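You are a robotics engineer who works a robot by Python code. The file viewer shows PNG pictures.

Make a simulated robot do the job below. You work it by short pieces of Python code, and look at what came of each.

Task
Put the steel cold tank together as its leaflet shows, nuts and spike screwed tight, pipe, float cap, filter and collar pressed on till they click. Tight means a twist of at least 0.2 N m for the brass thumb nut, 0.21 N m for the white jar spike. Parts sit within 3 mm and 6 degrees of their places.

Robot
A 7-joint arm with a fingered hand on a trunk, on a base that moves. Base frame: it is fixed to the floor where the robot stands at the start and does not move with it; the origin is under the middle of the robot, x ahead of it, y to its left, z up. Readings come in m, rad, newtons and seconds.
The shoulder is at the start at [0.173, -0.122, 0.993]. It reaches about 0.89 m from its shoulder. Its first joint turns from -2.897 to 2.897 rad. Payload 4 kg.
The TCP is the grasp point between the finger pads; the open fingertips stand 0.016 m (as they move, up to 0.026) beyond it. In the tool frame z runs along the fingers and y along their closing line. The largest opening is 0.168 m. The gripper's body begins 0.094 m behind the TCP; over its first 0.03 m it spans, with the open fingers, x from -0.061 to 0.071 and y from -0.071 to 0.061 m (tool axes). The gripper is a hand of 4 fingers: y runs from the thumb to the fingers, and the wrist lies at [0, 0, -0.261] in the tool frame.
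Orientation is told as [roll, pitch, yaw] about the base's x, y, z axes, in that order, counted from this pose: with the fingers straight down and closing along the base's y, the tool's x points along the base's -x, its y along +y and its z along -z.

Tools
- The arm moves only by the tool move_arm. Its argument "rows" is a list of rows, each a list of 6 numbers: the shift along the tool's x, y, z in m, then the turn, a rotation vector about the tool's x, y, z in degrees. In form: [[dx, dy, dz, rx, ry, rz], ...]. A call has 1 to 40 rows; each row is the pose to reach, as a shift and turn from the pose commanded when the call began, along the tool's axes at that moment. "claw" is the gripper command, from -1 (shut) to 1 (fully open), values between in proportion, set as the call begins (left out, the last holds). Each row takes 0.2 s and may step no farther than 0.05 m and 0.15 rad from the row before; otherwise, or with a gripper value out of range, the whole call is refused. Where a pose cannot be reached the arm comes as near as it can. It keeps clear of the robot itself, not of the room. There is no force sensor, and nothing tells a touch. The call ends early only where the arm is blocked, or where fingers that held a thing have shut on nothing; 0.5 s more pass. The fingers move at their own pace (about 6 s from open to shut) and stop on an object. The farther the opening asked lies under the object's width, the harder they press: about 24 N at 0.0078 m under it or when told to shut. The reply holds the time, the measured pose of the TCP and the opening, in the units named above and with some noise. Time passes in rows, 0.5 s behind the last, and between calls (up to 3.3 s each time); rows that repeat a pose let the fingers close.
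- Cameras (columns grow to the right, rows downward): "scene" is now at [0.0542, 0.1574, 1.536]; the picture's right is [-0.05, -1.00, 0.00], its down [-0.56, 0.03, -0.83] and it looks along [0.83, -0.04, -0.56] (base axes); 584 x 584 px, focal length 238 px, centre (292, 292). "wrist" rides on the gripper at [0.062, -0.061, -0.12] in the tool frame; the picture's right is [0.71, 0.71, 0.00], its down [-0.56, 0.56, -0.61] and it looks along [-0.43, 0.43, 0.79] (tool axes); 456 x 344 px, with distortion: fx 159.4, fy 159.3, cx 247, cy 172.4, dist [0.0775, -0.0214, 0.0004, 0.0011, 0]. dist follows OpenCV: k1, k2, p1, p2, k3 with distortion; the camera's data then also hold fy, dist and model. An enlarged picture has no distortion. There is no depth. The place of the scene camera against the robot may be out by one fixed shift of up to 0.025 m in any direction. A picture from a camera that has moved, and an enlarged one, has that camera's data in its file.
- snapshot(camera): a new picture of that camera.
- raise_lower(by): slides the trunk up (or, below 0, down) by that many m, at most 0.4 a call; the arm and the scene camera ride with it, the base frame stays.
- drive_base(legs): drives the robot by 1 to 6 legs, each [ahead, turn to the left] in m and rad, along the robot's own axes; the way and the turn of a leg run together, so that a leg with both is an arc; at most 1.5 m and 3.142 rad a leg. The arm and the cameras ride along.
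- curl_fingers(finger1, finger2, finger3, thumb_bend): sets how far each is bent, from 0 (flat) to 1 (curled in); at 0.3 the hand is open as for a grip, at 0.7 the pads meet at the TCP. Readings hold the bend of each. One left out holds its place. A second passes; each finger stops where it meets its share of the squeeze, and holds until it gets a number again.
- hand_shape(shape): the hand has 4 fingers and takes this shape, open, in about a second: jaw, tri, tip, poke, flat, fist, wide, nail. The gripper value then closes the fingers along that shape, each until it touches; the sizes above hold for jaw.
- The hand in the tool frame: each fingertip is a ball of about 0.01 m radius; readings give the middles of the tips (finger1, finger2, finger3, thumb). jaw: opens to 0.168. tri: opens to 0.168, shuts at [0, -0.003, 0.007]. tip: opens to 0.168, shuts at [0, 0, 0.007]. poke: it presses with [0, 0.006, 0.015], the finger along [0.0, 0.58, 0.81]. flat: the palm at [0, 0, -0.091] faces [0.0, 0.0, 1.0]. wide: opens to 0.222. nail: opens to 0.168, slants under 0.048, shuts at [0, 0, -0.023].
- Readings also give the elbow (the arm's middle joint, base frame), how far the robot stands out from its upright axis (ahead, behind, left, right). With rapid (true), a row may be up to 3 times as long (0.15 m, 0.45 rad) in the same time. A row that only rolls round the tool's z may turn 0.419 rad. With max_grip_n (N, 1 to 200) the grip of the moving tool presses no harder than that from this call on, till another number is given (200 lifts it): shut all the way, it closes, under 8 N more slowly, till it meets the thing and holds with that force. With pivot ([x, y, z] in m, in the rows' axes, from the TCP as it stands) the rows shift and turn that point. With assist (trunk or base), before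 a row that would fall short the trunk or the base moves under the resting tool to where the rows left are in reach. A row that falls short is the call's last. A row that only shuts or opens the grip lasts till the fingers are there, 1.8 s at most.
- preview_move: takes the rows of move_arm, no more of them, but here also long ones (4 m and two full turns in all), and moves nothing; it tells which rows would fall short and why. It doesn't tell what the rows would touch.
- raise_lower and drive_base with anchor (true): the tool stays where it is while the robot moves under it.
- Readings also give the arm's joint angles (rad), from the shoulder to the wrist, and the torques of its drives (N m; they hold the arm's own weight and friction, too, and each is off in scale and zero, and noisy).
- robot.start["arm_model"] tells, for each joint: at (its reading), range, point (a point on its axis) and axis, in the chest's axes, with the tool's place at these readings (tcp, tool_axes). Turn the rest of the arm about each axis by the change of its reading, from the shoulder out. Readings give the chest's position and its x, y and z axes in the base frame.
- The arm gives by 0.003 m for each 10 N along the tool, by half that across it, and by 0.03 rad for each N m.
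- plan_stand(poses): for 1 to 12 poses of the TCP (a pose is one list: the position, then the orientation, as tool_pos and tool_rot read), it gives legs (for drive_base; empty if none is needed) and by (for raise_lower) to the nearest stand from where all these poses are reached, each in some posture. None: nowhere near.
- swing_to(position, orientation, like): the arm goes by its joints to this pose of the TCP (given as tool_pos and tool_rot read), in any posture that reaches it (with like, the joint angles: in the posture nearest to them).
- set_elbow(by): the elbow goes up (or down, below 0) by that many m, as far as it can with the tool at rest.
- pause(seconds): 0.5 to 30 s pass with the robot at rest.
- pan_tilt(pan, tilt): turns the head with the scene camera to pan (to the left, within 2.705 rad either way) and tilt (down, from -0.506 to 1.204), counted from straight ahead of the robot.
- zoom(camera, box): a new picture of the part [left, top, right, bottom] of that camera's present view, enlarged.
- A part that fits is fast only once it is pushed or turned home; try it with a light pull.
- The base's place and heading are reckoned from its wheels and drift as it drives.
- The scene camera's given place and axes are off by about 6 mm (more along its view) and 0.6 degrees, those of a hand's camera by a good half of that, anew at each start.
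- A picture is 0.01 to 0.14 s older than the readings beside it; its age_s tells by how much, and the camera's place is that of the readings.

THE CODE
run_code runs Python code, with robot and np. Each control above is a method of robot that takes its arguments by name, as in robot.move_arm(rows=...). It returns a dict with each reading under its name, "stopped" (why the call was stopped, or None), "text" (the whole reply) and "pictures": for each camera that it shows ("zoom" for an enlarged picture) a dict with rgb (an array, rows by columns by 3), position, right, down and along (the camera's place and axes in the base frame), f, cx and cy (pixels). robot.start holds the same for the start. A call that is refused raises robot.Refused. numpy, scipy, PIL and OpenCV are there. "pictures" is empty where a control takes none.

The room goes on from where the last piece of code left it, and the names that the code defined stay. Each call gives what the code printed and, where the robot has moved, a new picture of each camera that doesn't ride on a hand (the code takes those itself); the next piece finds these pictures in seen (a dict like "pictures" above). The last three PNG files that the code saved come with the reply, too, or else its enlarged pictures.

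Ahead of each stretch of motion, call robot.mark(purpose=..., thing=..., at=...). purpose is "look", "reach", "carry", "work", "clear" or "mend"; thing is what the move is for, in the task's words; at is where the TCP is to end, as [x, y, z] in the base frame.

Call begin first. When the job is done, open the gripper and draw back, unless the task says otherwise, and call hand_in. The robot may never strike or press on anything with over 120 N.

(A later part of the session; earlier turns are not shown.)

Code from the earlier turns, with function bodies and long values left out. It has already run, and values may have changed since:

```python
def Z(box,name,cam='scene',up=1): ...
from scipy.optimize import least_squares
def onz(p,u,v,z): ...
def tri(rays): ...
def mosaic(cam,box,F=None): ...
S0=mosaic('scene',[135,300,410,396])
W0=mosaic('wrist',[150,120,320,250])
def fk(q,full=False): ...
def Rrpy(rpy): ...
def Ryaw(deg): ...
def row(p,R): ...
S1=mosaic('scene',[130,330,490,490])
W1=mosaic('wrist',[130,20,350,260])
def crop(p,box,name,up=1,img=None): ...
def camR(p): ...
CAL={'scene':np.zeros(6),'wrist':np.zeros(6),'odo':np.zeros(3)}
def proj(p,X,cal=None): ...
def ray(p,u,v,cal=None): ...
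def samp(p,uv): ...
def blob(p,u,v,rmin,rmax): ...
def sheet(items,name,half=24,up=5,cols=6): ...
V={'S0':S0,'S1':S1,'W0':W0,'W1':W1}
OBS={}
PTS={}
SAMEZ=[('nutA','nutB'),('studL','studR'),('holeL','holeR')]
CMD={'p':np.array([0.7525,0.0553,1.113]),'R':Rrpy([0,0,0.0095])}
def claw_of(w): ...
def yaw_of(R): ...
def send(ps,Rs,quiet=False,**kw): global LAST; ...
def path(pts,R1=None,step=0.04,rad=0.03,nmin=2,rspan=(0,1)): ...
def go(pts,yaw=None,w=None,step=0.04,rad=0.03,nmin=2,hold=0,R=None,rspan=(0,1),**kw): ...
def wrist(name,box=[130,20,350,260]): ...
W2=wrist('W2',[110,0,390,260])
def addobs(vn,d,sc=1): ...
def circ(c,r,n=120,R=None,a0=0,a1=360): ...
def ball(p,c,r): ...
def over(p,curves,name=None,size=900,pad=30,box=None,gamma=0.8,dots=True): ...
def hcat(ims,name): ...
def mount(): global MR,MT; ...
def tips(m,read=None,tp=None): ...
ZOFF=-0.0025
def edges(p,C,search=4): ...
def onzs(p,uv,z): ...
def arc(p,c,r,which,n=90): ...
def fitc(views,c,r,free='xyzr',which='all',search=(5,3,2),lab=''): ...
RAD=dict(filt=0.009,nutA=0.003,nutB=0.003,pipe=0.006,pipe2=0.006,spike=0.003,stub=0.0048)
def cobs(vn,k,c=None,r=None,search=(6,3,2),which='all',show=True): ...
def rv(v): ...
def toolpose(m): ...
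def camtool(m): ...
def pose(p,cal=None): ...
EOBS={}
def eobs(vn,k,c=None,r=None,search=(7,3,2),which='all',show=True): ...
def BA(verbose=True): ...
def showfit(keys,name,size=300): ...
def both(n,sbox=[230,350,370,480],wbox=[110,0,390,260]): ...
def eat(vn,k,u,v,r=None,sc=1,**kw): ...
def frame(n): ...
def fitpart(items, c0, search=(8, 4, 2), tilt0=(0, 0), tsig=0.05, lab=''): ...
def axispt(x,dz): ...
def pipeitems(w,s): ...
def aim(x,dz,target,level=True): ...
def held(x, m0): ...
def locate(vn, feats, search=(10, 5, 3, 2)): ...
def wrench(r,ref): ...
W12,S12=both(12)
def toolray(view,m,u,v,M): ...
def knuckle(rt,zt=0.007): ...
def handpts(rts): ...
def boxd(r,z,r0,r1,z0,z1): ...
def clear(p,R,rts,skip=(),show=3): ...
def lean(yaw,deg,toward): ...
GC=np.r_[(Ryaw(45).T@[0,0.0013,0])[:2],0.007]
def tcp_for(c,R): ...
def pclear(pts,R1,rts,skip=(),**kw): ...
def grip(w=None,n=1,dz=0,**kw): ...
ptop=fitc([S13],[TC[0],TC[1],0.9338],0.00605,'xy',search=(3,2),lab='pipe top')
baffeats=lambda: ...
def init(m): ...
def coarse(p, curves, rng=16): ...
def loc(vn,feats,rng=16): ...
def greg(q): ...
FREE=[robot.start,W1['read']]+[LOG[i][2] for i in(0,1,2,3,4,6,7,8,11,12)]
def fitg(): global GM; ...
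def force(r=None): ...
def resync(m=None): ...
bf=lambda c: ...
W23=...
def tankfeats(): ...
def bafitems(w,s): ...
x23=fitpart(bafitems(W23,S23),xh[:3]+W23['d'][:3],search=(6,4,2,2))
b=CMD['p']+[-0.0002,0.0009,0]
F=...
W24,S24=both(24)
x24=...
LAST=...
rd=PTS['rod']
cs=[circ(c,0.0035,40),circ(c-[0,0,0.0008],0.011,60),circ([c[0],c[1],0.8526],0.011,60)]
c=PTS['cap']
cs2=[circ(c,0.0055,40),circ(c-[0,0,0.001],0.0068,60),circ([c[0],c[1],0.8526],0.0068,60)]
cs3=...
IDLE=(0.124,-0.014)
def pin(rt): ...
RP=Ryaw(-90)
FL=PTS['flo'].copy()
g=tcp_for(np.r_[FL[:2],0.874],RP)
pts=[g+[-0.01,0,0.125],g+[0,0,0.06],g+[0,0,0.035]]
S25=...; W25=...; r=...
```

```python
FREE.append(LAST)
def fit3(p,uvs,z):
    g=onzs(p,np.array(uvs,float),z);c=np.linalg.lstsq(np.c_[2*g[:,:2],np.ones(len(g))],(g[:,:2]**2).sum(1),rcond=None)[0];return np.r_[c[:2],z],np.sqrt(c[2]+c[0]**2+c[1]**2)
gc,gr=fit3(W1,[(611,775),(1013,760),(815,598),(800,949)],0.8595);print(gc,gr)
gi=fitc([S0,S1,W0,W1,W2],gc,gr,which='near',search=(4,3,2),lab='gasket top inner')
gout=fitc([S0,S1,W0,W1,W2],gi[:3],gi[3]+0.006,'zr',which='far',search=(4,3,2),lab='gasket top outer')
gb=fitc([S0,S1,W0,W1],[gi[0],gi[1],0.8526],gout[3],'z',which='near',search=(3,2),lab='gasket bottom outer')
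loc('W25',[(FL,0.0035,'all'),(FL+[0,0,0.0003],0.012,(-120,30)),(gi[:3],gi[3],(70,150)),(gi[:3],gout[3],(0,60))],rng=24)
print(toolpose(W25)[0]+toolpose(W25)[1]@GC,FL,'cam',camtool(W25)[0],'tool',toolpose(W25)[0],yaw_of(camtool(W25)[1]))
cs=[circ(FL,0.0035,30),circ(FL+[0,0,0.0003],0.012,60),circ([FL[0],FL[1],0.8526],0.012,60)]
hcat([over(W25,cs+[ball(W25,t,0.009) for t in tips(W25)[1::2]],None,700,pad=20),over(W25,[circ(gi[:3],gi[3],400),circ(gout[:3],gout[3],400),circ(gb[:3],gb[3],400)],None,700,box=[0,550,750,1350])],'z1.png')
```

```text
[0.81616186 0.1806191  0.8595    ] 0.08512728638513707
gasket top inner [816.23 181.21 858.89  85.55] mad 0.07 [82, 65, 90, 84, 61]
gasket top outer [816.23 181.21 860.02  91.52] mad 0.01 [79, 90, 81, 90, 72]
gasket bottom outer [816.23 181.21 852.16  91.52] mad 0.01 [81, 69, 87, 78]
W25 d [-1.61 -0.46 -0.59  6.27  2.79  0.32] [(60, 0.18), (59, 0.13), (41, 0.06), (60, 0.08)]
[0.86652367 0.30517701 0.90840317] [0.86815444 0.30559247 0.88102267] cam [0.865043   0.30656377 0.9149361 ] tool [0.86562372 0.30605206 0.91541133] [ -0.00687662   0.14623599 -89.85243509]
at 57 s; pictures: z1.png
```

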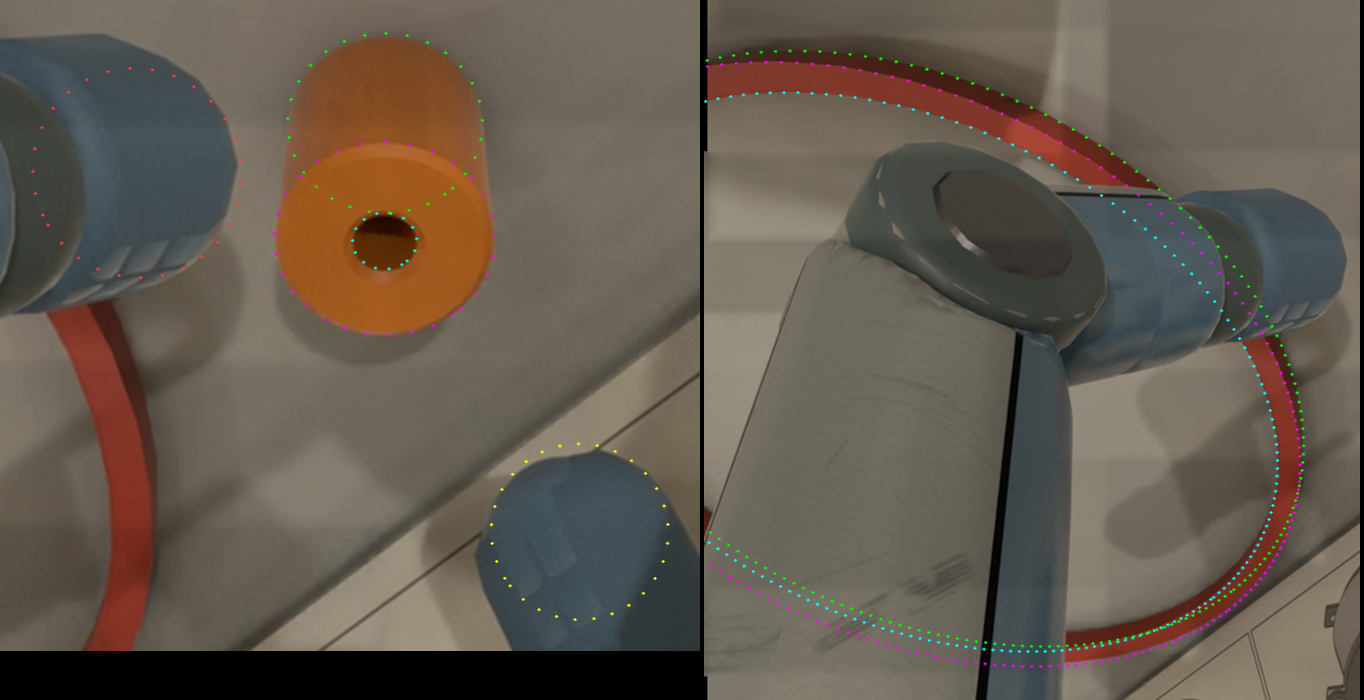

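```python
import inspect
HOFF=0.00025;LOFF=0.0022
def BA(verbose=True):
    allk=[k for _,k in list(OBS)+list(EOBS)]
    names=sorted({k for k in allk if allk.count(k)>1});rn=sorted({k for _,k in EOBS if k in names})
    wv=[vn for vn in V if V[vn]['cam']=='wrist' and any(v==vn and k in names for v,k in list(OBS)+list(EOBS))]
    x0=np.r_[CAL['scene'],CAL['wrist'],CAL['odo'],np.ravel([PTS[k] for k in names]),[RAD[k] for k in rn],np.ravel([V[v].get('d',np.zeros(6)) for v in wv])]
    n1=15+3*len(names);n2=n1+len(rn);rep={}
    def f(x):
        cal={'scene':x[:6],'wrist':x[6:12],'odo':x[12:15]};P=dict(zip(names,x[15:n1].reshape(-1,3)));Rr=dict(zip(rn,x[n1:n2]));res=[]
        for v,d in zip(wv,x[n2:].reshape(-1,6)):
            V[v]['d']=d.copy();s=V[v].get('sig',1.5);res+=[d[:3]/0.0004/s,d[3:]/0.0006/s]
        PO={vn:pose(V[vn],cal) for vn in {v for v,_ in list(OBS)+list(EOBS)}}
        for (vn,k),uv in OBS.items():
            if k in P:
                p=V[vn];o,R=PO[vn];Y=(P[k]-o)@R;e=np.array([p['cx'],p['cy']])+p['f']*Y[:2]/Y[2]-uv;res.append(e/0.6);rep[(vn,k)]=e
        for (vn,k),(uv,sc) in EOBS.items():
            if k in P:
                p=V[vn];o,R=PO[vn];d=((uv-[p['cx'],p['cy']])/p['f'])@R.T[:2]+R[:,2];X=o[:2]+d[:,:2]*((P[k][2]-o[2])/d[:,2])[:,None]-P[k][:2]
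                e=(np.hypot(X[:,0],X[:,1])-Rr[k])*sc;res.append(e/np.hypot(0.7,0.0001*sc*(Rr[k]>0.03)));rep[(vn,k)]=e
        res+= [x[:3]/0.015,x[3:6]/0.008,x[9:12]/0.005,x[12:14]/0.01,x[14:15]/0.02,np.array([0.6144*x[7]-0.789*x[8]-ZOFF,0.789*x[7]+0.6144*x[8]-0.128*(x[9]-0.0013)-HOFF,x[6]+0.154*(x[10]+0.0012)-LOFF])/0.00003]
        res.append(np.array([(P[a][2]-P[b][2])/0.0001 for a,b in SAMEZ]))
        res+=[(P[a][:2]-P[b][:2])/0.00005 for a,b in COAX if a in P and b in P]
        res.append([(np.linalg.norm(P['studL']-P['studR'])-np.linalg.norm(P['holeL']-P['holeR']))/0.0002])
        return np.concatenate(res)
    s=least_squares(f,x0,x_scale=0.001,loss='soft_l1',f_scale=2.5,max_nfev=40);f(s.x)
    sd=np.sqrt(np.diag(np.linalg.pinv(s.jac.T@s.jac)))
    CAL.update(scene=s.x[:6],wrist=s.x[6:12],odo=s.x[12:15]);PTS.update(dict(zip(names,s.x[15:n1].reshape(-1,3))));RAD.update(dict(zip(rn,s.x[n1:n2])))
    print('cal',(s.x[:15]*1000).round(1),'\nsd ',(sd[:15]*1000).round(1))
    for v in wv[-14:]: print(v,(V[v]['d']*1000).round(2))
    for i,k in enumerate(names):
        if verbose is True or k in verbose: print(k,PTS[k].round(4),'r %.2f'%(RAD.get(k,0)*1000),{vn:round(float(np.abs(e).max()),1) for (vn,kk),e in rep.items() if kk==k})
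COAX=[('studL','shL'),('studR','shR'),('stub','rim'),('flo','flob')]
SAMEZ.append(('shL','shR'))
for v in('S0','S1','W0','W1','W2'): eobs(v,'gout',c=gout[:3],r=gout[3],which='far',search=(2,2,2),show=False)
eobs('W25','gout',which=(0,120),search=(3,3,2))
for v in('S1','W1','W2','W25'): eobs(v,'flob',c=FL+[0,0,0.0003],r=0.012,which='far',search=(3,2,2))
OBS[('W25','flo')]=blob(W25,*proj(W25,FL),10,24)
shL=PTS['studL']+[-0.0011,0,-0.0145];shR=PTS['studR']+[-0.0011,0,-0.0145]
for v in('W23','W8','S1','S25'): eobs(v,'shL',c=shL,r=0.008,which='near',search=(3,2,2))
for v in('W23','W8'): eobs(v,'shR',c=shR,r=0.008,which=(20,160),search=(10,4,2))
for v in('S1','S25'): eobs(v,'shR',c=shR,r=0.008,which='near',search=(3,2,2))
for k in[('S0','studL'),('S0','studR')]: OBS.pop(k)
eobs('W23','studL',c=PTS['studL']+[-0.0011,0,0.0022],r=0.002,search=(2,2,2))
eobs('W23','rod',search=(3,2,2))
OBS[('S0','studR')]=np.array([766.5,161.3])
BA(['stub','rim','rod','studL','studR','shL','shR','flo','flob','gout','cap','holeL','holeR','lidc','vent'])
showfit([k for k in EOBS if k[1] in('shL','shR')][:8:2]+[('W23','studL')],'z1.png',260)
```

```text
W25 gout [816.42 182.15 860.02  90.82] mad 0.05 [75] d [0.19 0.94]
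S1 flob [868.03 305.55 881.32  11.77] mad 0.01 [90] d [-0.13 -0.05]
W1 flob [868.05 305.25 881.32  11.81] mad 0.03 [90] d [-0.1  -0.34]
W2 flob [868.18 305.55 881.32  11.57] mad 0.06 [90] d [ 0.03 -0.05]
W25 flob [868.12 305.61 881.32  11.88] mad 0.04 [90] d [-0.04  0.02]
W23 shL [673.51 422.41 964.5    7.99] mad 0.00 [87] d [ 0.04 -0.19]
W8 shL [673.54 421.63 964.5    7.79] mad 0.06 [86] d [ 0.07 -0.98]
S1 shL [673.58 422.47 964.5    7.75] mad 0.10 [90] d [ 0.11 -0.13]
S25 shL [673.73 422.42 964.5    7.77] mad 0.13 [90] d [ 0.26 -0.18]
W23 shR [671.78 210.92 964.5    7.67] mad 0.01 [90] d [-0.2   0.02]
W8 shR [671.83 210.95 964.5    7.68] mad 0.00 [90] d [-0.15  0.05]
S1 shR [672.5  210.31 964.5    8.15] mad 0.11 [78] d [ 0.52 -0.59]
S25 shR [671.98 211.04 964.5    8.21] mad 0.01 [62] d [-0.    0.14]
W23 studL [673.46 421.7  981.2    1.98] mad 0.01 [87] d [-1.1  -0.91]
W23 rod [653.11 373.98 942.44   2.04] mad 0.00 [90] d [-0.05  0.31]
cal [17.4 -1.3  8.7 -2.7  5.8 -2.1  2.3 -1.3  2.1  1.5 -1.8  3.5 -2.  -2.2  2.8] 
sd  [1.  0.8 0.9 0.8 1.4 1.  0.2 0.1 0.1 0.8 1.2 1.4 0.5 0.7 0.5]
W0 [ 0.39  0.13  0.27 -1.02 -0.32  0.1 ]
W1 [ 0.47  0.02  0.16  0.03 -0.28  0.3 ]
W2 [ 0.2   0.44 -0.29  0.03  0.48  0.52]
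W3 [ 0.11 -0.55  0.38  0.09  0.08 -0.29]
W5 [ 0.3   0.68  0.77 -0.21  0.52 -0.55]
W6 [-0.18 -0.83 -0.83  0.27 -0.44  0.63]
W7 [-0.23  0.13 -0.25  0.02 -0.04 -0.04]
W8 [-1.52  1.68 -0.41 -0.18  1.96 -1.14]
W9 [-0.28  1.28  0.94  0.38 -0.31  0.32]
W23 [ 0.06  0.06  0.47 -0.18  0.31 -2.69]
W25 [-0.76 -0.92 -0.92 -0.24  0.04  1.27]
cap [ 0.8625 -0.0893  0.8647] r 0.00 {'S0': 0.1, 'S1': 0.3, 'W0': 0.2}
flo [0.8686 0.3055 0.8802] r 0.00 {'S0': 0.3, 'S1': 0.1, 'W1': 0.2, 'W2': 0.0, 'W25': 0.1}
flob [0.8686 0.3055 0.8802] r 11.88 {'S1': 0.5, 'W1': 0.5, 'W2': 0.6, 'W25': 0.7}
gout [0.8163 0.1808 0.859 ] r 91.84 {'S0': 0.4, 'S1': 0.4, 'W0': 0.7, 'W1': 0.5, 'W2': 1.3, 'W25': 0.6}
holeL [0.7577 0.6812 0.8554] r 0.00 {'S0': 0.5, 'S1': 0.6}
holeR [0.7559 0.4688 0.8554] r 0.00 {'S0': 0.0, 'S1': 0.2}
lidc [0.7376 0.5757 0.8717] r 0.00 {'S0': 0.0, 'S1': 0.0}
rim [0.6524 0.317  0.9619] r 81.86 {'S0': 0.3, 'S1': 0.5}
rod [0.6531 0.3743 0.9415] r 2.05 {'S0': 0.4, 'S1': 0.5, 'W9': 0.3, 'W8': 0.2, 'W23': 0.2}
shL [0.6738 0.423  0.9632] r 7.80 {'W23': 1.4, 'W8': 0.5, 'S1': 0.6, 'S25': 0.8}
shR [0.6718 0.2106 0.9632] r 7.74 {'W23': 0.5, 'W8': 0.3, 'S1': 1.5, 'S25': 1.7}
stub [0.6524 0.317  0.8846] r 4.81 {'S0': 0.4, 'S1': 0.3, 'W8': 0.3}
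studL [0.6738 0.423  0.9798] r 1.98 {'S1': 0.3, 'W23': 0.4}
studR [0.6718 0.2106 0.9798] r 0.00 {'S1': 0.5, 'S0': 0.6}
vent [0.6642 0.576  0.8652] r 0.00 {'S0': 0.2, 'S1': 0.1}
at 57 s; pictures: z1.png
```

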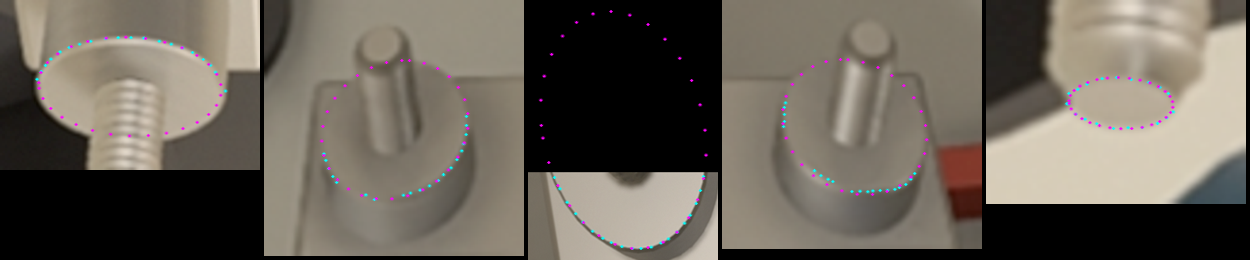

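```python
ZT=0.8515;GC=np.array([0,0,0.007]);TC=PTS['stub'][:2].copy();FL=PTS['flo'].copy()
RINGS={'wall':(TC,0.0815,0.0846,ZT,0.962),'flange':(TC,0.0815,0.0944,0.952,0.9562),'lugL':(PTS['studL'][:2],0,0.016,0.952,0.964),'lugR':(PTS['studR'][:2],0,0.016,0.952,0.964),'studL':(PTS['studL'][:2],0,0.003,0.96,0.98),'studR':(PTS['studR'][:2],0,0.003,0.96,0.98),'rod':(PTS['rod'][:2],0,0.003,0.87,0.9415),'pipe':(TC,0,0.009,0.87,0.933),'baffle':(TC,0,0.036,0.9,0.907)}
ptop=fitc([S25],[TC[0],TC[1],0.9329],0.00605,'xy',search=(3,2),lab='pipe top')
fitc([S25],[TC[0],TC[1],0.9063],0.036,'xyr',which='far',search=(3,2),lab='baffle')
g=np.r_[FL[:2]-W25['d'][:2]*0.8,0.8808]
r=go(g,step=0.012,w=0.032,hold=1);force()
W26,S26=both(26,sbox=[250,320,346,416])
flof=lambda:[(FL,0.01188,'far'),(FL,0.0035,'all'),(PTS['gout'],RAD['gout'],(70,120))]
loc('W26',flof(),rng=20)
print(toolpose(W26)[0],FL)
cs=[circ(FL,0.0035,30),circ(FL,0.012,60),circ([FL[0],FL[1],ZT],0.012,60)]
hcat([over(v,cs+[ball(v,t,0.009) for t in tips(W26)[1::2]],None,600,pad=20) for v in(W26,S26)],'z1.png')
```

```text
pipe top [652.54 316.98 932.9    6.05] mad 0.00 [90]
baffle [652.53 317.09 906.3   35.97] mad 0.00 [90]
t 58.4 cmd [0.8692 0.3062 0.8808] pos [0.8685, 0.3062, 0.8792] rot [-0.002, 0.002, -1.567] gap 0.0318 q [0.817, -1.3, 0.742, 1.312, -0.005, 1.087, 0.494]
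  dtq [ 0.54  0.08 -0.    0.22 -0.02 -0.05 -0.03]  force on hand [0.3 0.7 0.3] moment [-0.22  0.11 -0.04] pos-cmd [-0.7 -0.  -1.6] tq [0.71, 0.19, -15.38, -6.36, -0.07, -0.11, -0.03]
W26 d [ 1.07 -1.09 -1.14 -0.2   0.17  0.99] [(58, 0.04), (60, 0.02), (27, 0.06)]
[0.87026503 0.30512118 0.8796626 ] [0.86859288 0.30547317 0.8801563 ]
at 58 s; pictures: scene, z1.png
```

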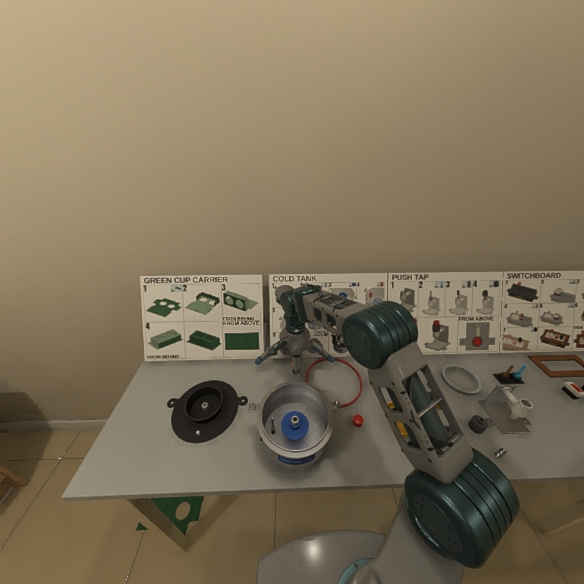

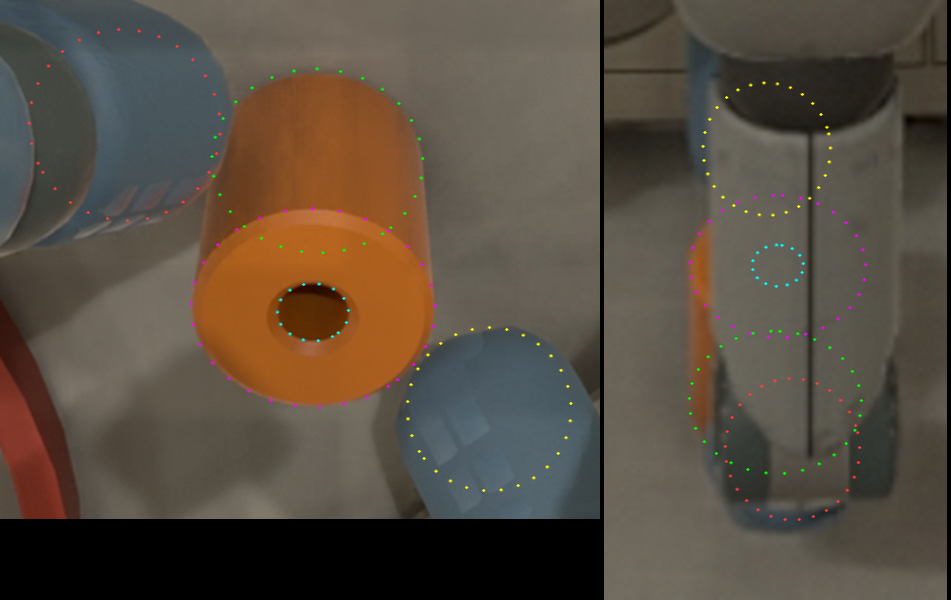

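```python
p=CMD['p']+[-0.0013,0.0003,0.0003]
r=send([p]*3,[RP]*3,claw=-1,max_grip_n=12);print(r['fingertips'])
W27=wrist('W27',[110,60,330,230])
init(W27);W27['d']=W26['d'].copy()
def floitems(w): return [(w,0,0.01188,(-130,-35)),(w,0,0.01188,(35,140)),(w,0,0.0035,'all'),(w,-0.0277,0.01188,(65,150))]
x27=fitpart(floitems(W27),FL,search=(8,5,3,2))
print(toolpose(W27)[0])
```

```text
t 59.4 cmd [0.8679 0.3065 0.8811] pos [0.8666, 0.3068, 0.88] rot [-0.002, 0.002, -1.567] gap 0.0207 q [0.82, -1.306, 0.738, 1.318, -0.003, 1.086, 0.496]
[[0.1192, 0.0007, -0.008], [0.0006, 0.0188, 0.0059], [-0.119, 0.0001, -0.0084], [0.0004, -0.0185, 0.0059]]
 pos [868.14 305.92 880.63] tilt deg [0.73 0.28] [(60, 0.09), (60, 0.0), (60, 0.04), (60, 0.01)]
[0.86896503 0.30542118 0.8799626 ]
at 59 s; pictures: scene, fit.png
```

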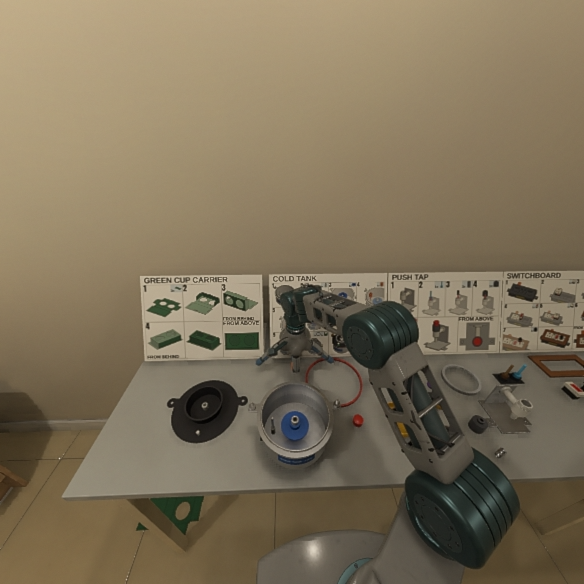

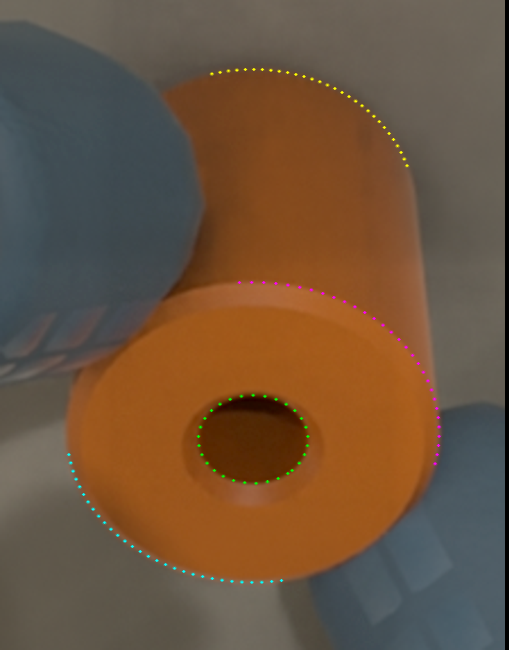

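```python
fb=fitc([W26],FL-[0,0,0.0277],0.01188,'z',which=(65,170),search=(3,2),lab='float bottom');FB=fb[2]-FL[2]
def floitems(w): return [(w,0,0.01188,(-130,-35)),(w,0,0.01188,(35,140)),(w,0,0.0035,'all'),(w,FB,0.01188,(65,150))]
fitpart(floitems(W26),FL,search=(3,2));x27=fitpart(floitems(W27),x27[:3],search=(3,2))
RD=PTS['rod'].copy()
tgt=np.r_[RD[:2]+(CMD['p']-x27[:3])[:2],0.994]
pts=[CMD['p']+[-0.005,0,0.145],np.r_[tgt[:2],1.035],tgt]
if pclear(pts,RP,pin(0.02),rad=0.06)>4:
    robot.mark(purpose='carry',thing='orange float',at=[0.653,0.374,0.95])
    r=go(pts,rad=0.06,step=0.033,hold=1);print(r['fingertips'])
    W28,S28=both(28)
    crop(W28,[0,0,1698,1577],'z1.png',0.7);crop(S28,[0,0,S28['rgb'].shape[1],S28['rgb'].shape[0]],'z2.png',1.1)
```

```text
float bottom [868.59 305.47 852.47  11.88] mad 0.00 [90]
 pos [868.51 305.6  880.37] tilt deg [-0.    0.13] [(60, 0.05), (58, 0.0), (60, 0.0), (60, 0.0)]
 pos [868.14 305.92 880.63] tilt deg [0.74 0.26] [(60, 0.09), (60, 0.01), (60, 0.03), (60, 0.01)]
min clearance (('leaflet', 16.0), 0) of 34
t 62.7 cmd [0.6529 0.3748 0.994 ] pos [0.6506, 0.3743, 0.9939] rot [-0.002, 0.002, -1.567] gap 0.0208 q [0.929, -1.874, 0.216, 1.714, -0.003, 1.213, 0.958]
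[[0.0997, 0.0004, 0.0054], [-0.0003, 0.0183, 0.0061], [-0.097, 0.0, 0.0048], [0.0004, -0.0185, 0.0059]]
at 63 s; pictures: scene, fit.png, z1.png, z2.png
```

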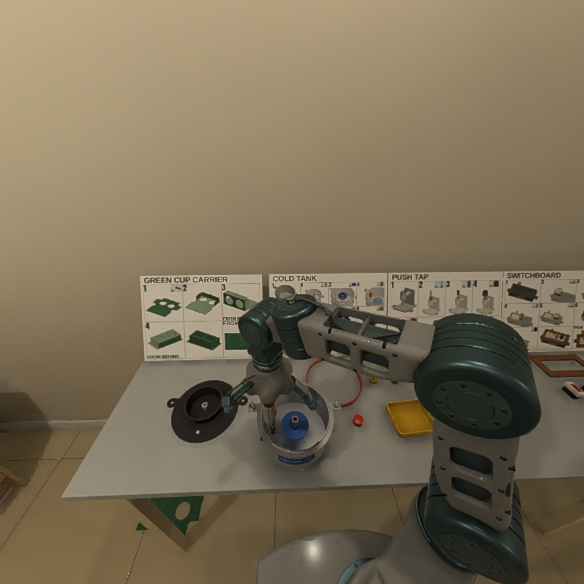

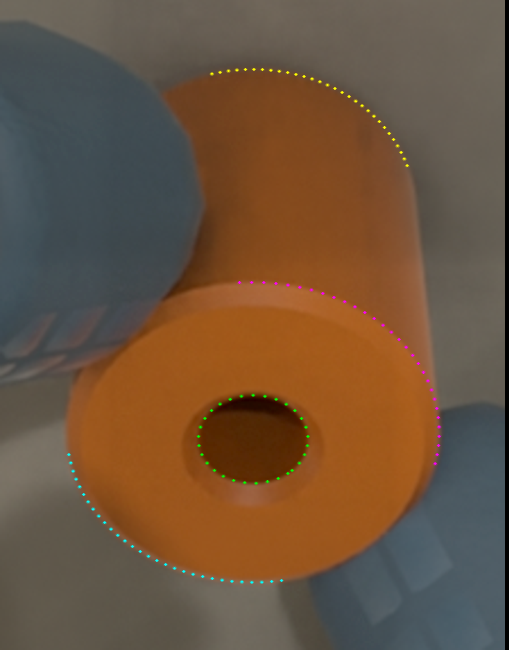

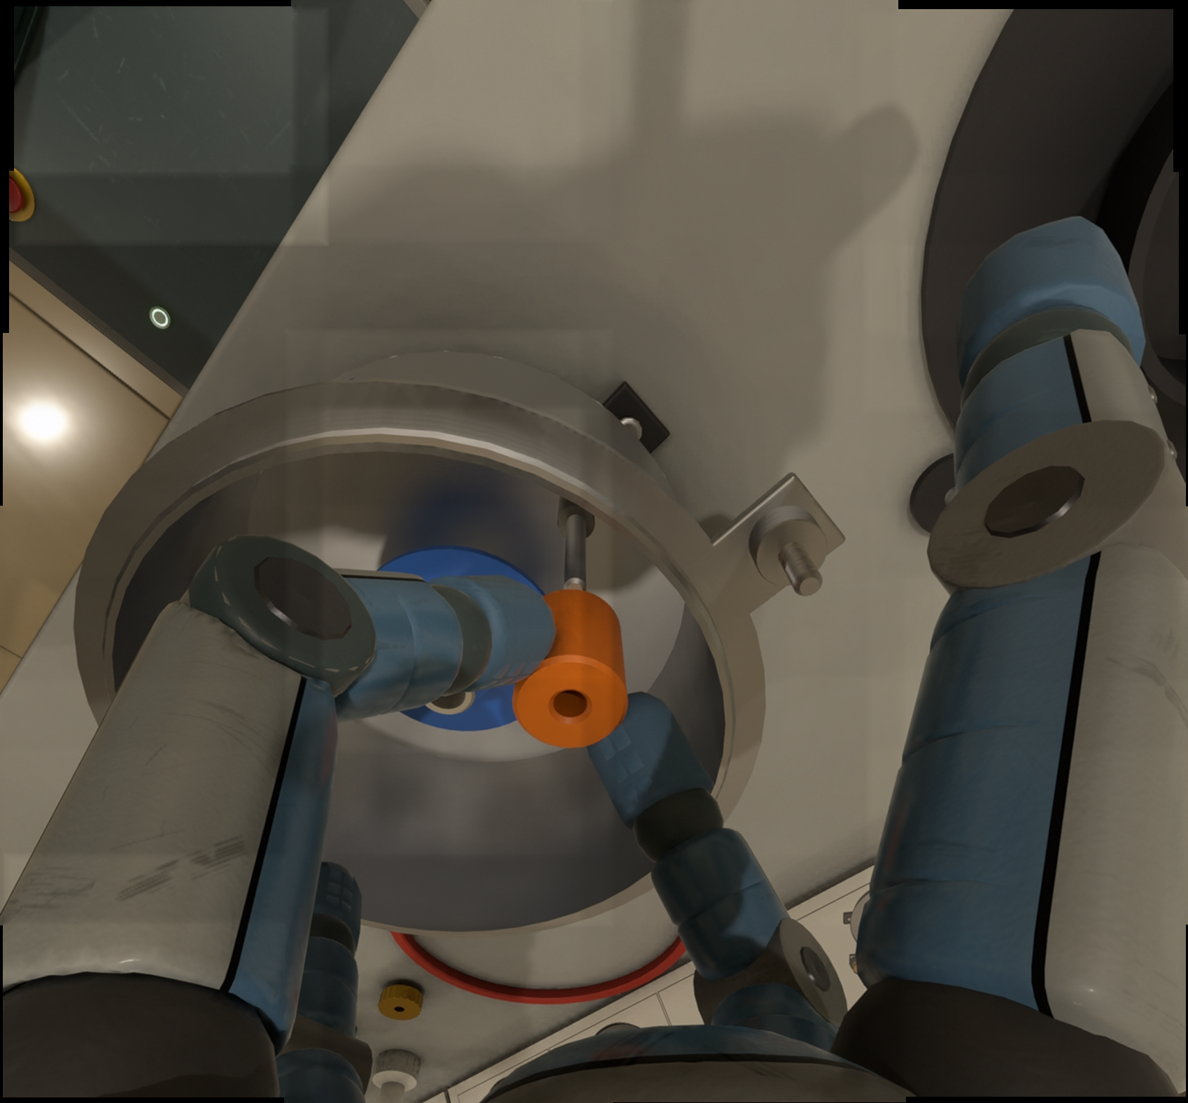

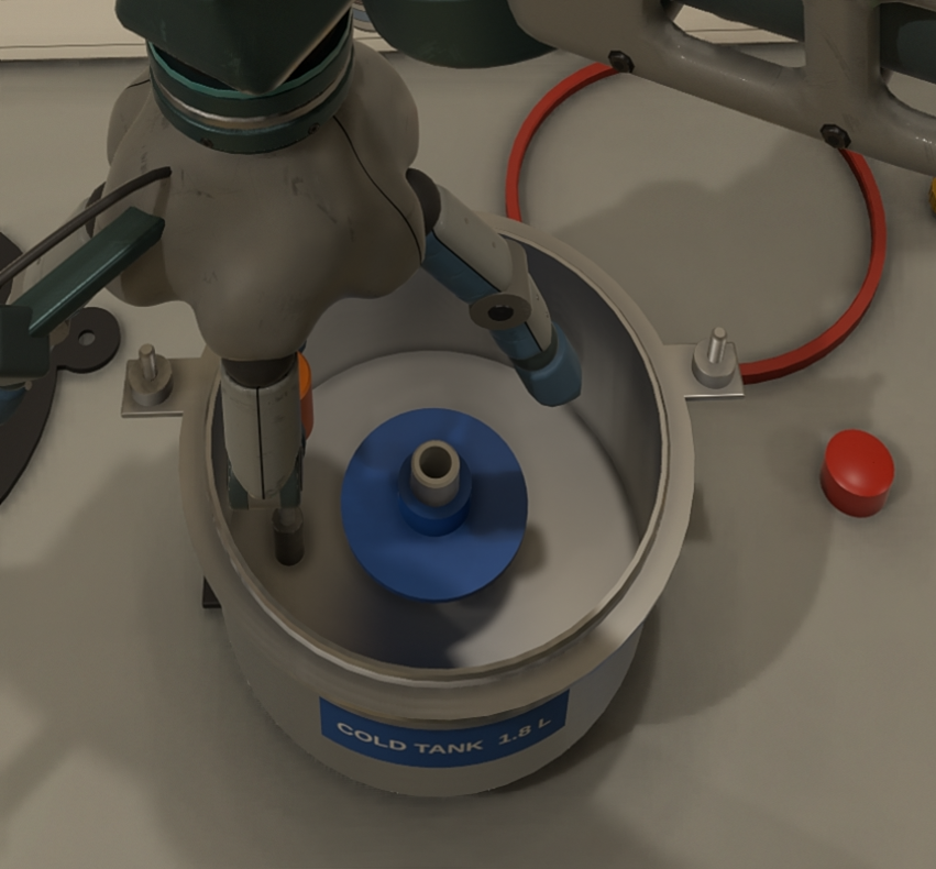

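```python
def tf2(): return [(PTS['studL'],RAD['studL'],'all'),(PTS['rim'],RAD['rim'],(-65,-25)),(PTS['rim'],RAD['rim'],(110,190)),(np.r_[0.65253,0.31709,0.9063],0.036,(-70,-20)),(PTS['shL'],0.0078,(30,200))]
loc('W28',tf2()+[(RD,RAD['rod'],(70,200)),(PTS['nutA'],0.0032,'all')])
x28=fitpart(floitems(W28),held(x27,W27)[:3]+W28['d'][:3]-W27['d'][:3],search=(6,4,3,2))
print('bottom',axispt(x28,-0.0287),RD)
over(W28,[circ(RD,0.002,30),circ(RD-[0,0,0.047],0.006,40),circ(PTS['studL'],0.002,30),circ(PTS['shL'],0.0078,50),circ(PTS['rim'],RAD['rim'],200,None,40,170)],'z1.png',1000)
```

```text
W28 d [ 0.04 -0.79 -0.17  1.41  0.44  2.15] [(54, 0.1), (60, 0.1), (59, 0.09), (60, 0.07), (57, 0.23), (60, 0.13), (60, 0.16)]
 pos [652.01 374.59 994.74] tilt deg [0.51 0.11] [(60, 0.04), (58, 0.02), (60, 0.02), (60, 0.0)]
bottom [0.65175465 0.37453249 0.96604278] [0.65310118 0.3742636  0.94148562]
at 63 s; pictures: fit.png, z1.png
```

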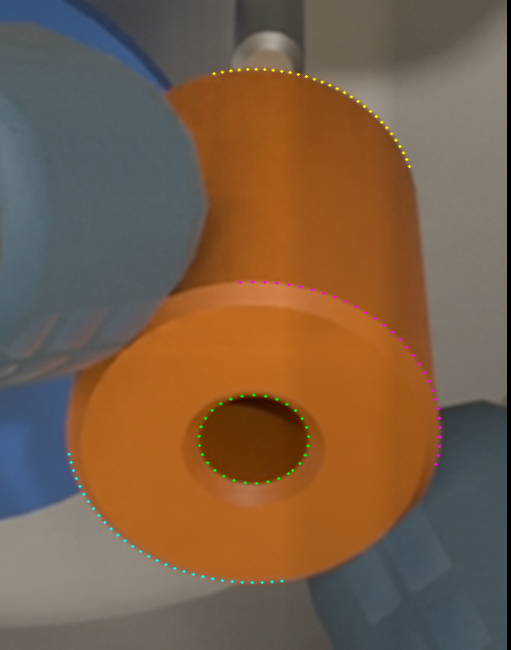

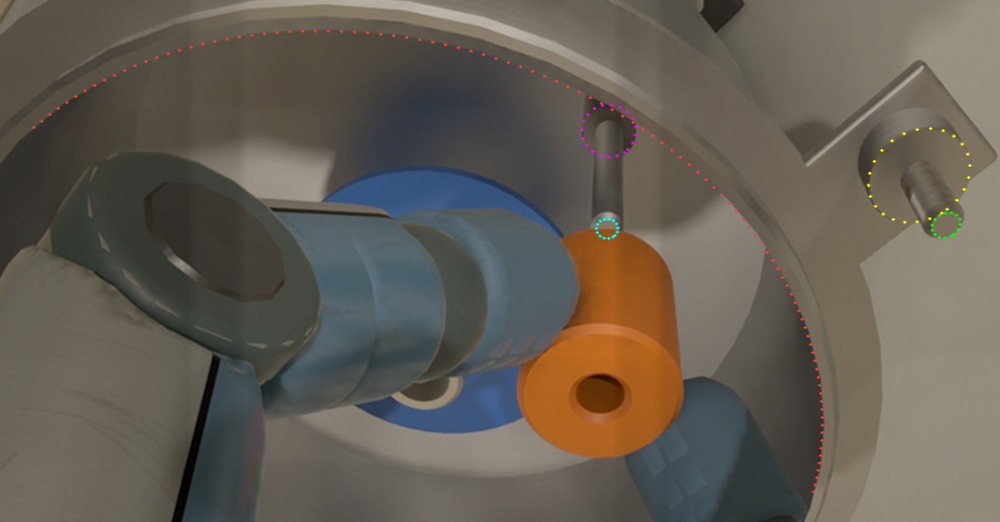

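```python
p,R=aim(x28,-0.0287,RD+[0,0,0.0015],level=False)
r=go(p,step=0.01,max_grip_n=200);print(r['fingertips'])
W29=wrist('W29',[110,0,390,260])
loc('W29',tf2())
x29=fitpart(floitems(W29),held(x28,W28)[:3]+W29['d'][:3]-W28['d'][:3],search=(6,4,3,2))
print('bottom',axispt(x29,-0.0287),RD)
for z in(0.955,0.95,0.945): print(z,clear(np.r_[CMD['p'][:2],z],RP,[0.09,0.024,0.09,0.024]))
```

```text
t 63.9 cmd [0.6542 0.3746 0.9709] pos [0.6536, 0.3761, 0.9697] rot [-0.002, 0.002, -1.567] gap 0.0212 q [0.932, -1.876, 0.251, 1.749, -0.003, 1.141, 0.955]
[[0.0982, -0.0003, 0.0046], [-0.0003, 0.0183, 0.0061], [-0.097, 0.0, 0.0048], [0.0004, -0.0185, 0.0059]]
W29 d [ 1.15  0.66 -0.13  2.15  2.95  1.79] [(54, 0.03), (60, 0.1), (60, 0.04), (60, 0.08), (44, 0.15)]
 pos [654.43 375.75 972.07] tilt deg [0.57 0.06] [(60, 0.04), (58, 0.0), (60, 0.04), (60, 0.0)]
bottom [0.65414518 0.37571989 0.9433687 ] [0.65310118 0.3742636  0.94148562]
0.955 {'wall': 3.3, 'flange': 5.3, 'rod': 12.9}
0.95 {'wall': 1.3, 'flange': 3.5, 'rod': 11.6}
0.945 {'wall': -0.7, 'flange': 1.7, 'rod': 11.4}
at 64 s; pictures: scene, fit.png
```

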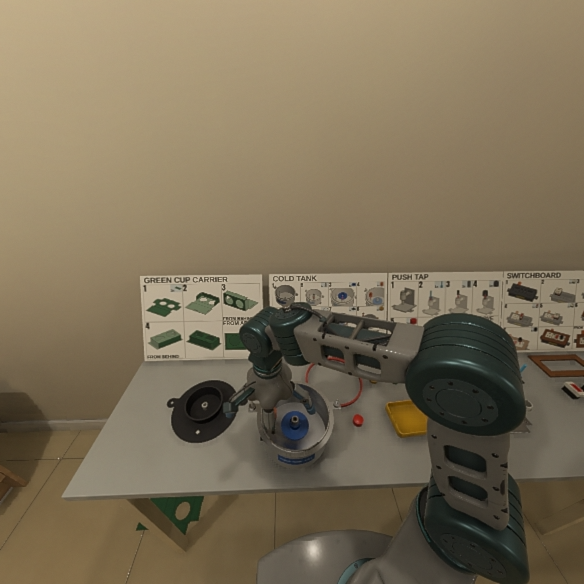

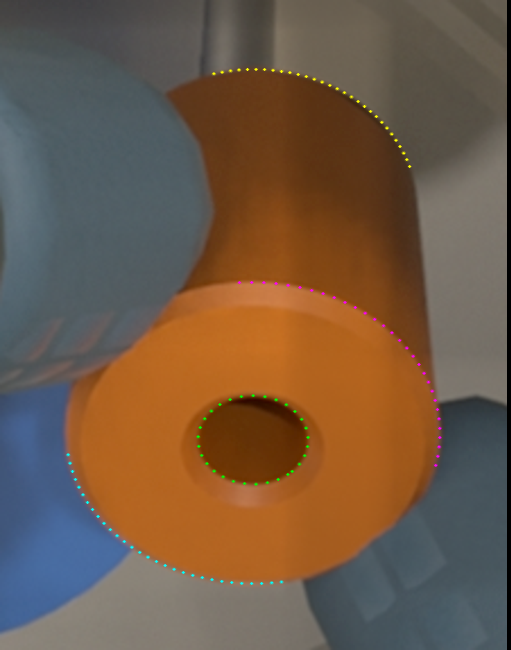

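```python
NV=[100]
def meas(feats,items,x,m0,box=[110,0,390,260]):
    NV[0]+=1;vn='W%d'%NV[0];m=wrist(vn,box);loc(vn,feats)
    return fitpart(items(m),held(x,m0)[:3]+m['d'][:3]-m0['d'][:3],tilt0=held(x,m0)[3:],search=(6,4,3,2)),m
e=(axispt(x29,-0.0287)-RD)*[1,1,0]
r=go(CMD['p']-e*0.9-[0,0,0.001]);x,m=meas(tf2(),floitems,x29,W29);e=axispt(x,-0.0287)-RD;print('err',e*1000)
if np.linalg.norm(e[:2])<0.0009:
    b=CMD['p']-e*[.6,.6,0]
    r=send([b-[0,0,z] for z in(0.0015,0.003,0.005)],[RP]*3);F=force()
    if F[2]<4:
        r=go(np.r_[b[:2],0.9525],step=0.005);F=force()
    x,m=meas(tf2(),floitems,x,m);print('err',(axispt(x,-0.0287)-RD)*1000)
```

```text
t 64.5 cmd [0.6533 0.3733 0.9699] pos [0.653, 0.3739, 0.9709] rot [0.0, 0.002, -1.571] gap 0.0212 q [0.939, -1.88, 0.244, 1.758, -0.003, 1.138, 0.951]
W101 d [ 0.94 -0.44  0.96  4.19  2.12  2.68] [(55, 0.03), (60, 0.1), (60, 0.04), (60, 0.08), (51, 0.15)]
 pos [653.28 373.34 972.15] tilt deg [ 0.49 -0.06] [(60, 0.04), (58, 0.0), (60, 0.04), (60, 0.0)]
err [-0.06330948 -0.89839805  1.96894486]
at 64 s; pictures: scene, fit.png
```

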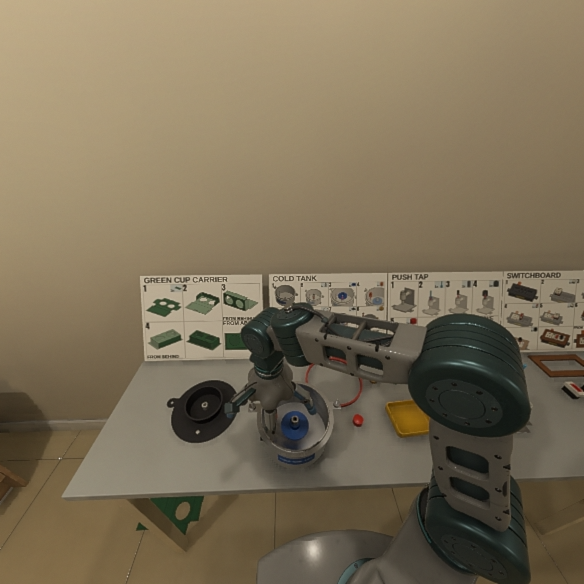

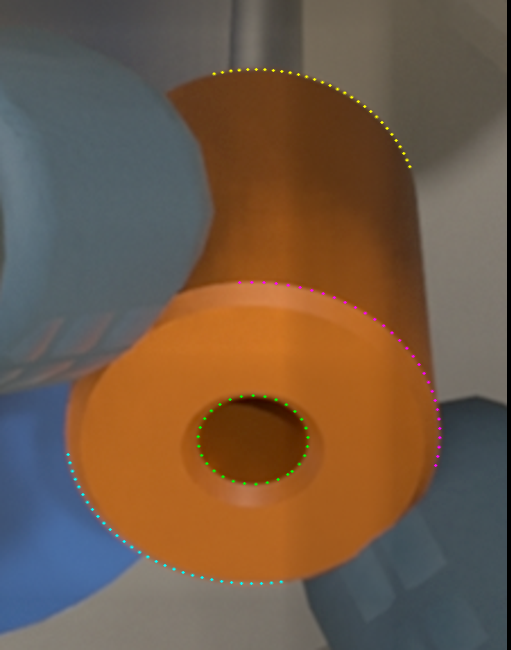

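```python
b=CMD['p']+[0,0.0003,0]
r=send([b-[0,0,z] for z in(0.0015,0.003,0.005)],[RP]*3);F=force()
if F[2]<4:
    r=go(np.r_[b[:2],0.952],step=0.005);F=force()
x,m=meas(tf2(),floitems,x,m);print('err',(axispt(x,-0.0287)-RD)*1000,r['fingertips'])
```

```text
t 65.3 cmd [0.6533 0.3736 0.9649] pos [0.6527, 0.3744, 0.9647] rot [-0.001, 0.003, -1.568] gap 0.0212 q [0.939, -1.88, 0.253, 1.766, -0.005, 1.122, 0.953]
  dtq [ 0.07  0.2   0.5   0.28  0.09 -0.08  0.02]  force on hand [-0.5 -0.   1.4] moment [ 0.   -0.02  0.02] pos-cmd [-0.6  0.8 -0.2] tq [0.24, 0.31, -10.26, -6.38, 0.04, -0.14, 0.02]
t 66.3 cmd [0.6533 0.3736 0.952 ] pos [0.6521, 0.3744, 0.9523] rot [-0.001, 0.003, -1.568] gap 0.0212 q [0.942, -1.883, 0.272, 1.787, -0.005, 1.082, 0.953]
  dtq [ 1.1   0.5   0.23  0.54  0.36  0.09 -0.04]  force on hand [-0.9  2.2  0.9] moment [-0.19  0.11 -0.04] pos-cmd [-1.2  0.8  0.3] tq [1.27, 0.61, -10.65, -6.03, 0.31, 0.03, -0.04]
W102 d [ 0.86 -0.12  0.23  1.26  3.63  0.88] [(57, 0.05), (58, 0.07), (60, 0.05), (48, 0.14), (41, 0.09)]
 pos [653.1  373.89 953.59] tilt deg [ 0.62 -2.07] [(60, 0.04), (57, 0.01), (60, 0.03), (27, 0.03)]
err [ -0.31091135   0.66379876 -16.57756872] [[0.0982, -0.0003, 0.0046], [-0.0003, 0.0183, 0.0061], [-0.097, 0.0, 0.0048], [0.0004, -0.0185, 0.0059]]
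at 66 s; pictures: scene, fit.png
```

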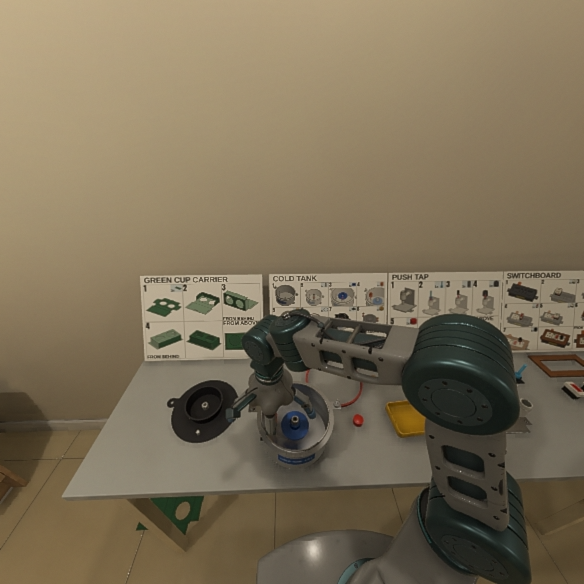

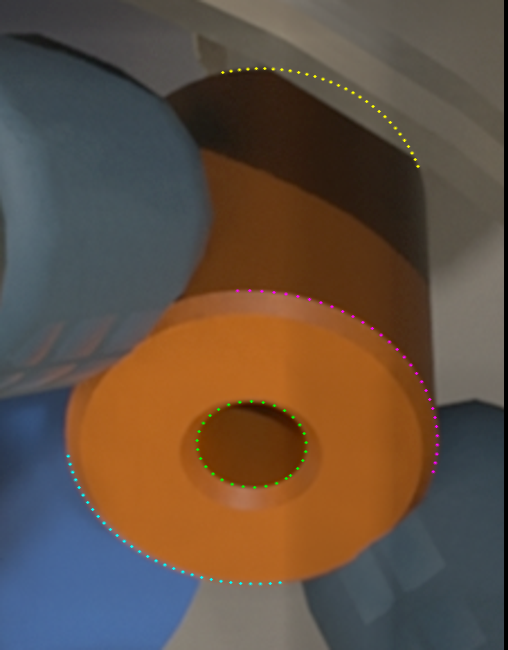

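```python
robot.mark(purpose='clear',thing='orange float',at=[0.653,0.374,1.02])
r=grip(0.0295,n=2);print(r['fingertips'])
Wc=wrist('W30',[170,60,330,210])
CP=PTS['cap'].copy()
if r['finger_gap']>0.027:
    pts=[np.r_[CMD['p'][:2],1.03],[0.76,0.15,1.03],np.r_[CP[:2]+[-0.01,0.01],0.97],np.r_[CP[:2],0.93],np.r_[CP[:2],0.897]]
    if pclear(pts,RP,[0.098,0.024,0.098,0.024],rad=0.04)>1.5:
        robot.mark(purpose='reach',thing='yellow float cap',at=[0.8625,-0.0893,0.869])
        r=go(pts,rad=0.04,step=0.042,hold=1);print(r['fingertips'])
        W31,S31=both(31,sbox=[250,330,450,470])
        crop(W31,[0,0,1698,1577],'z1.png',0.6);crop(S31,[0,0,S31['rgb'].shape[1],S31['rgb'].shape[0]],'z2.png',1.)
```

```text
t 67.8 cmd [0.6533 0.3736 0.952 ] pos [0.6524, 0.3739, 0.9524] rot [0.001, 0.003, -1.568] gap 0.0307 q [0.944, -1.883, 0.271, 1.789, -0.003, 1.08, 0.951]
[[0.1229, 0.0002, -0.0109], [0.0001, 0.0249, 0.0066], [-0.1231, 0.0004, -0.012], [-0.0004, -0.0231, 0.0062]]
min clearance (('wall', 4.7), 0) of 40
t 72.1 cmd [ 0.8625 -0.0893  0.897 ] pos [0.8605, -0.091, 0.8969] rot [0.001, 0.003, -1.568] gap 0.0307 q [1.196, -0.894, 0.756, 1.227, -0.003, 1.159, -0.291]
[[0.1236, 0.0001, -0.0126], [0.0001, 0.0249, 0.0066], [-0.1239, -0.0001, -0.0118], [-0.0004, -0.0231, 0.0062]]
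at 72 s; pictures: scene, z1.png, z2.png
```

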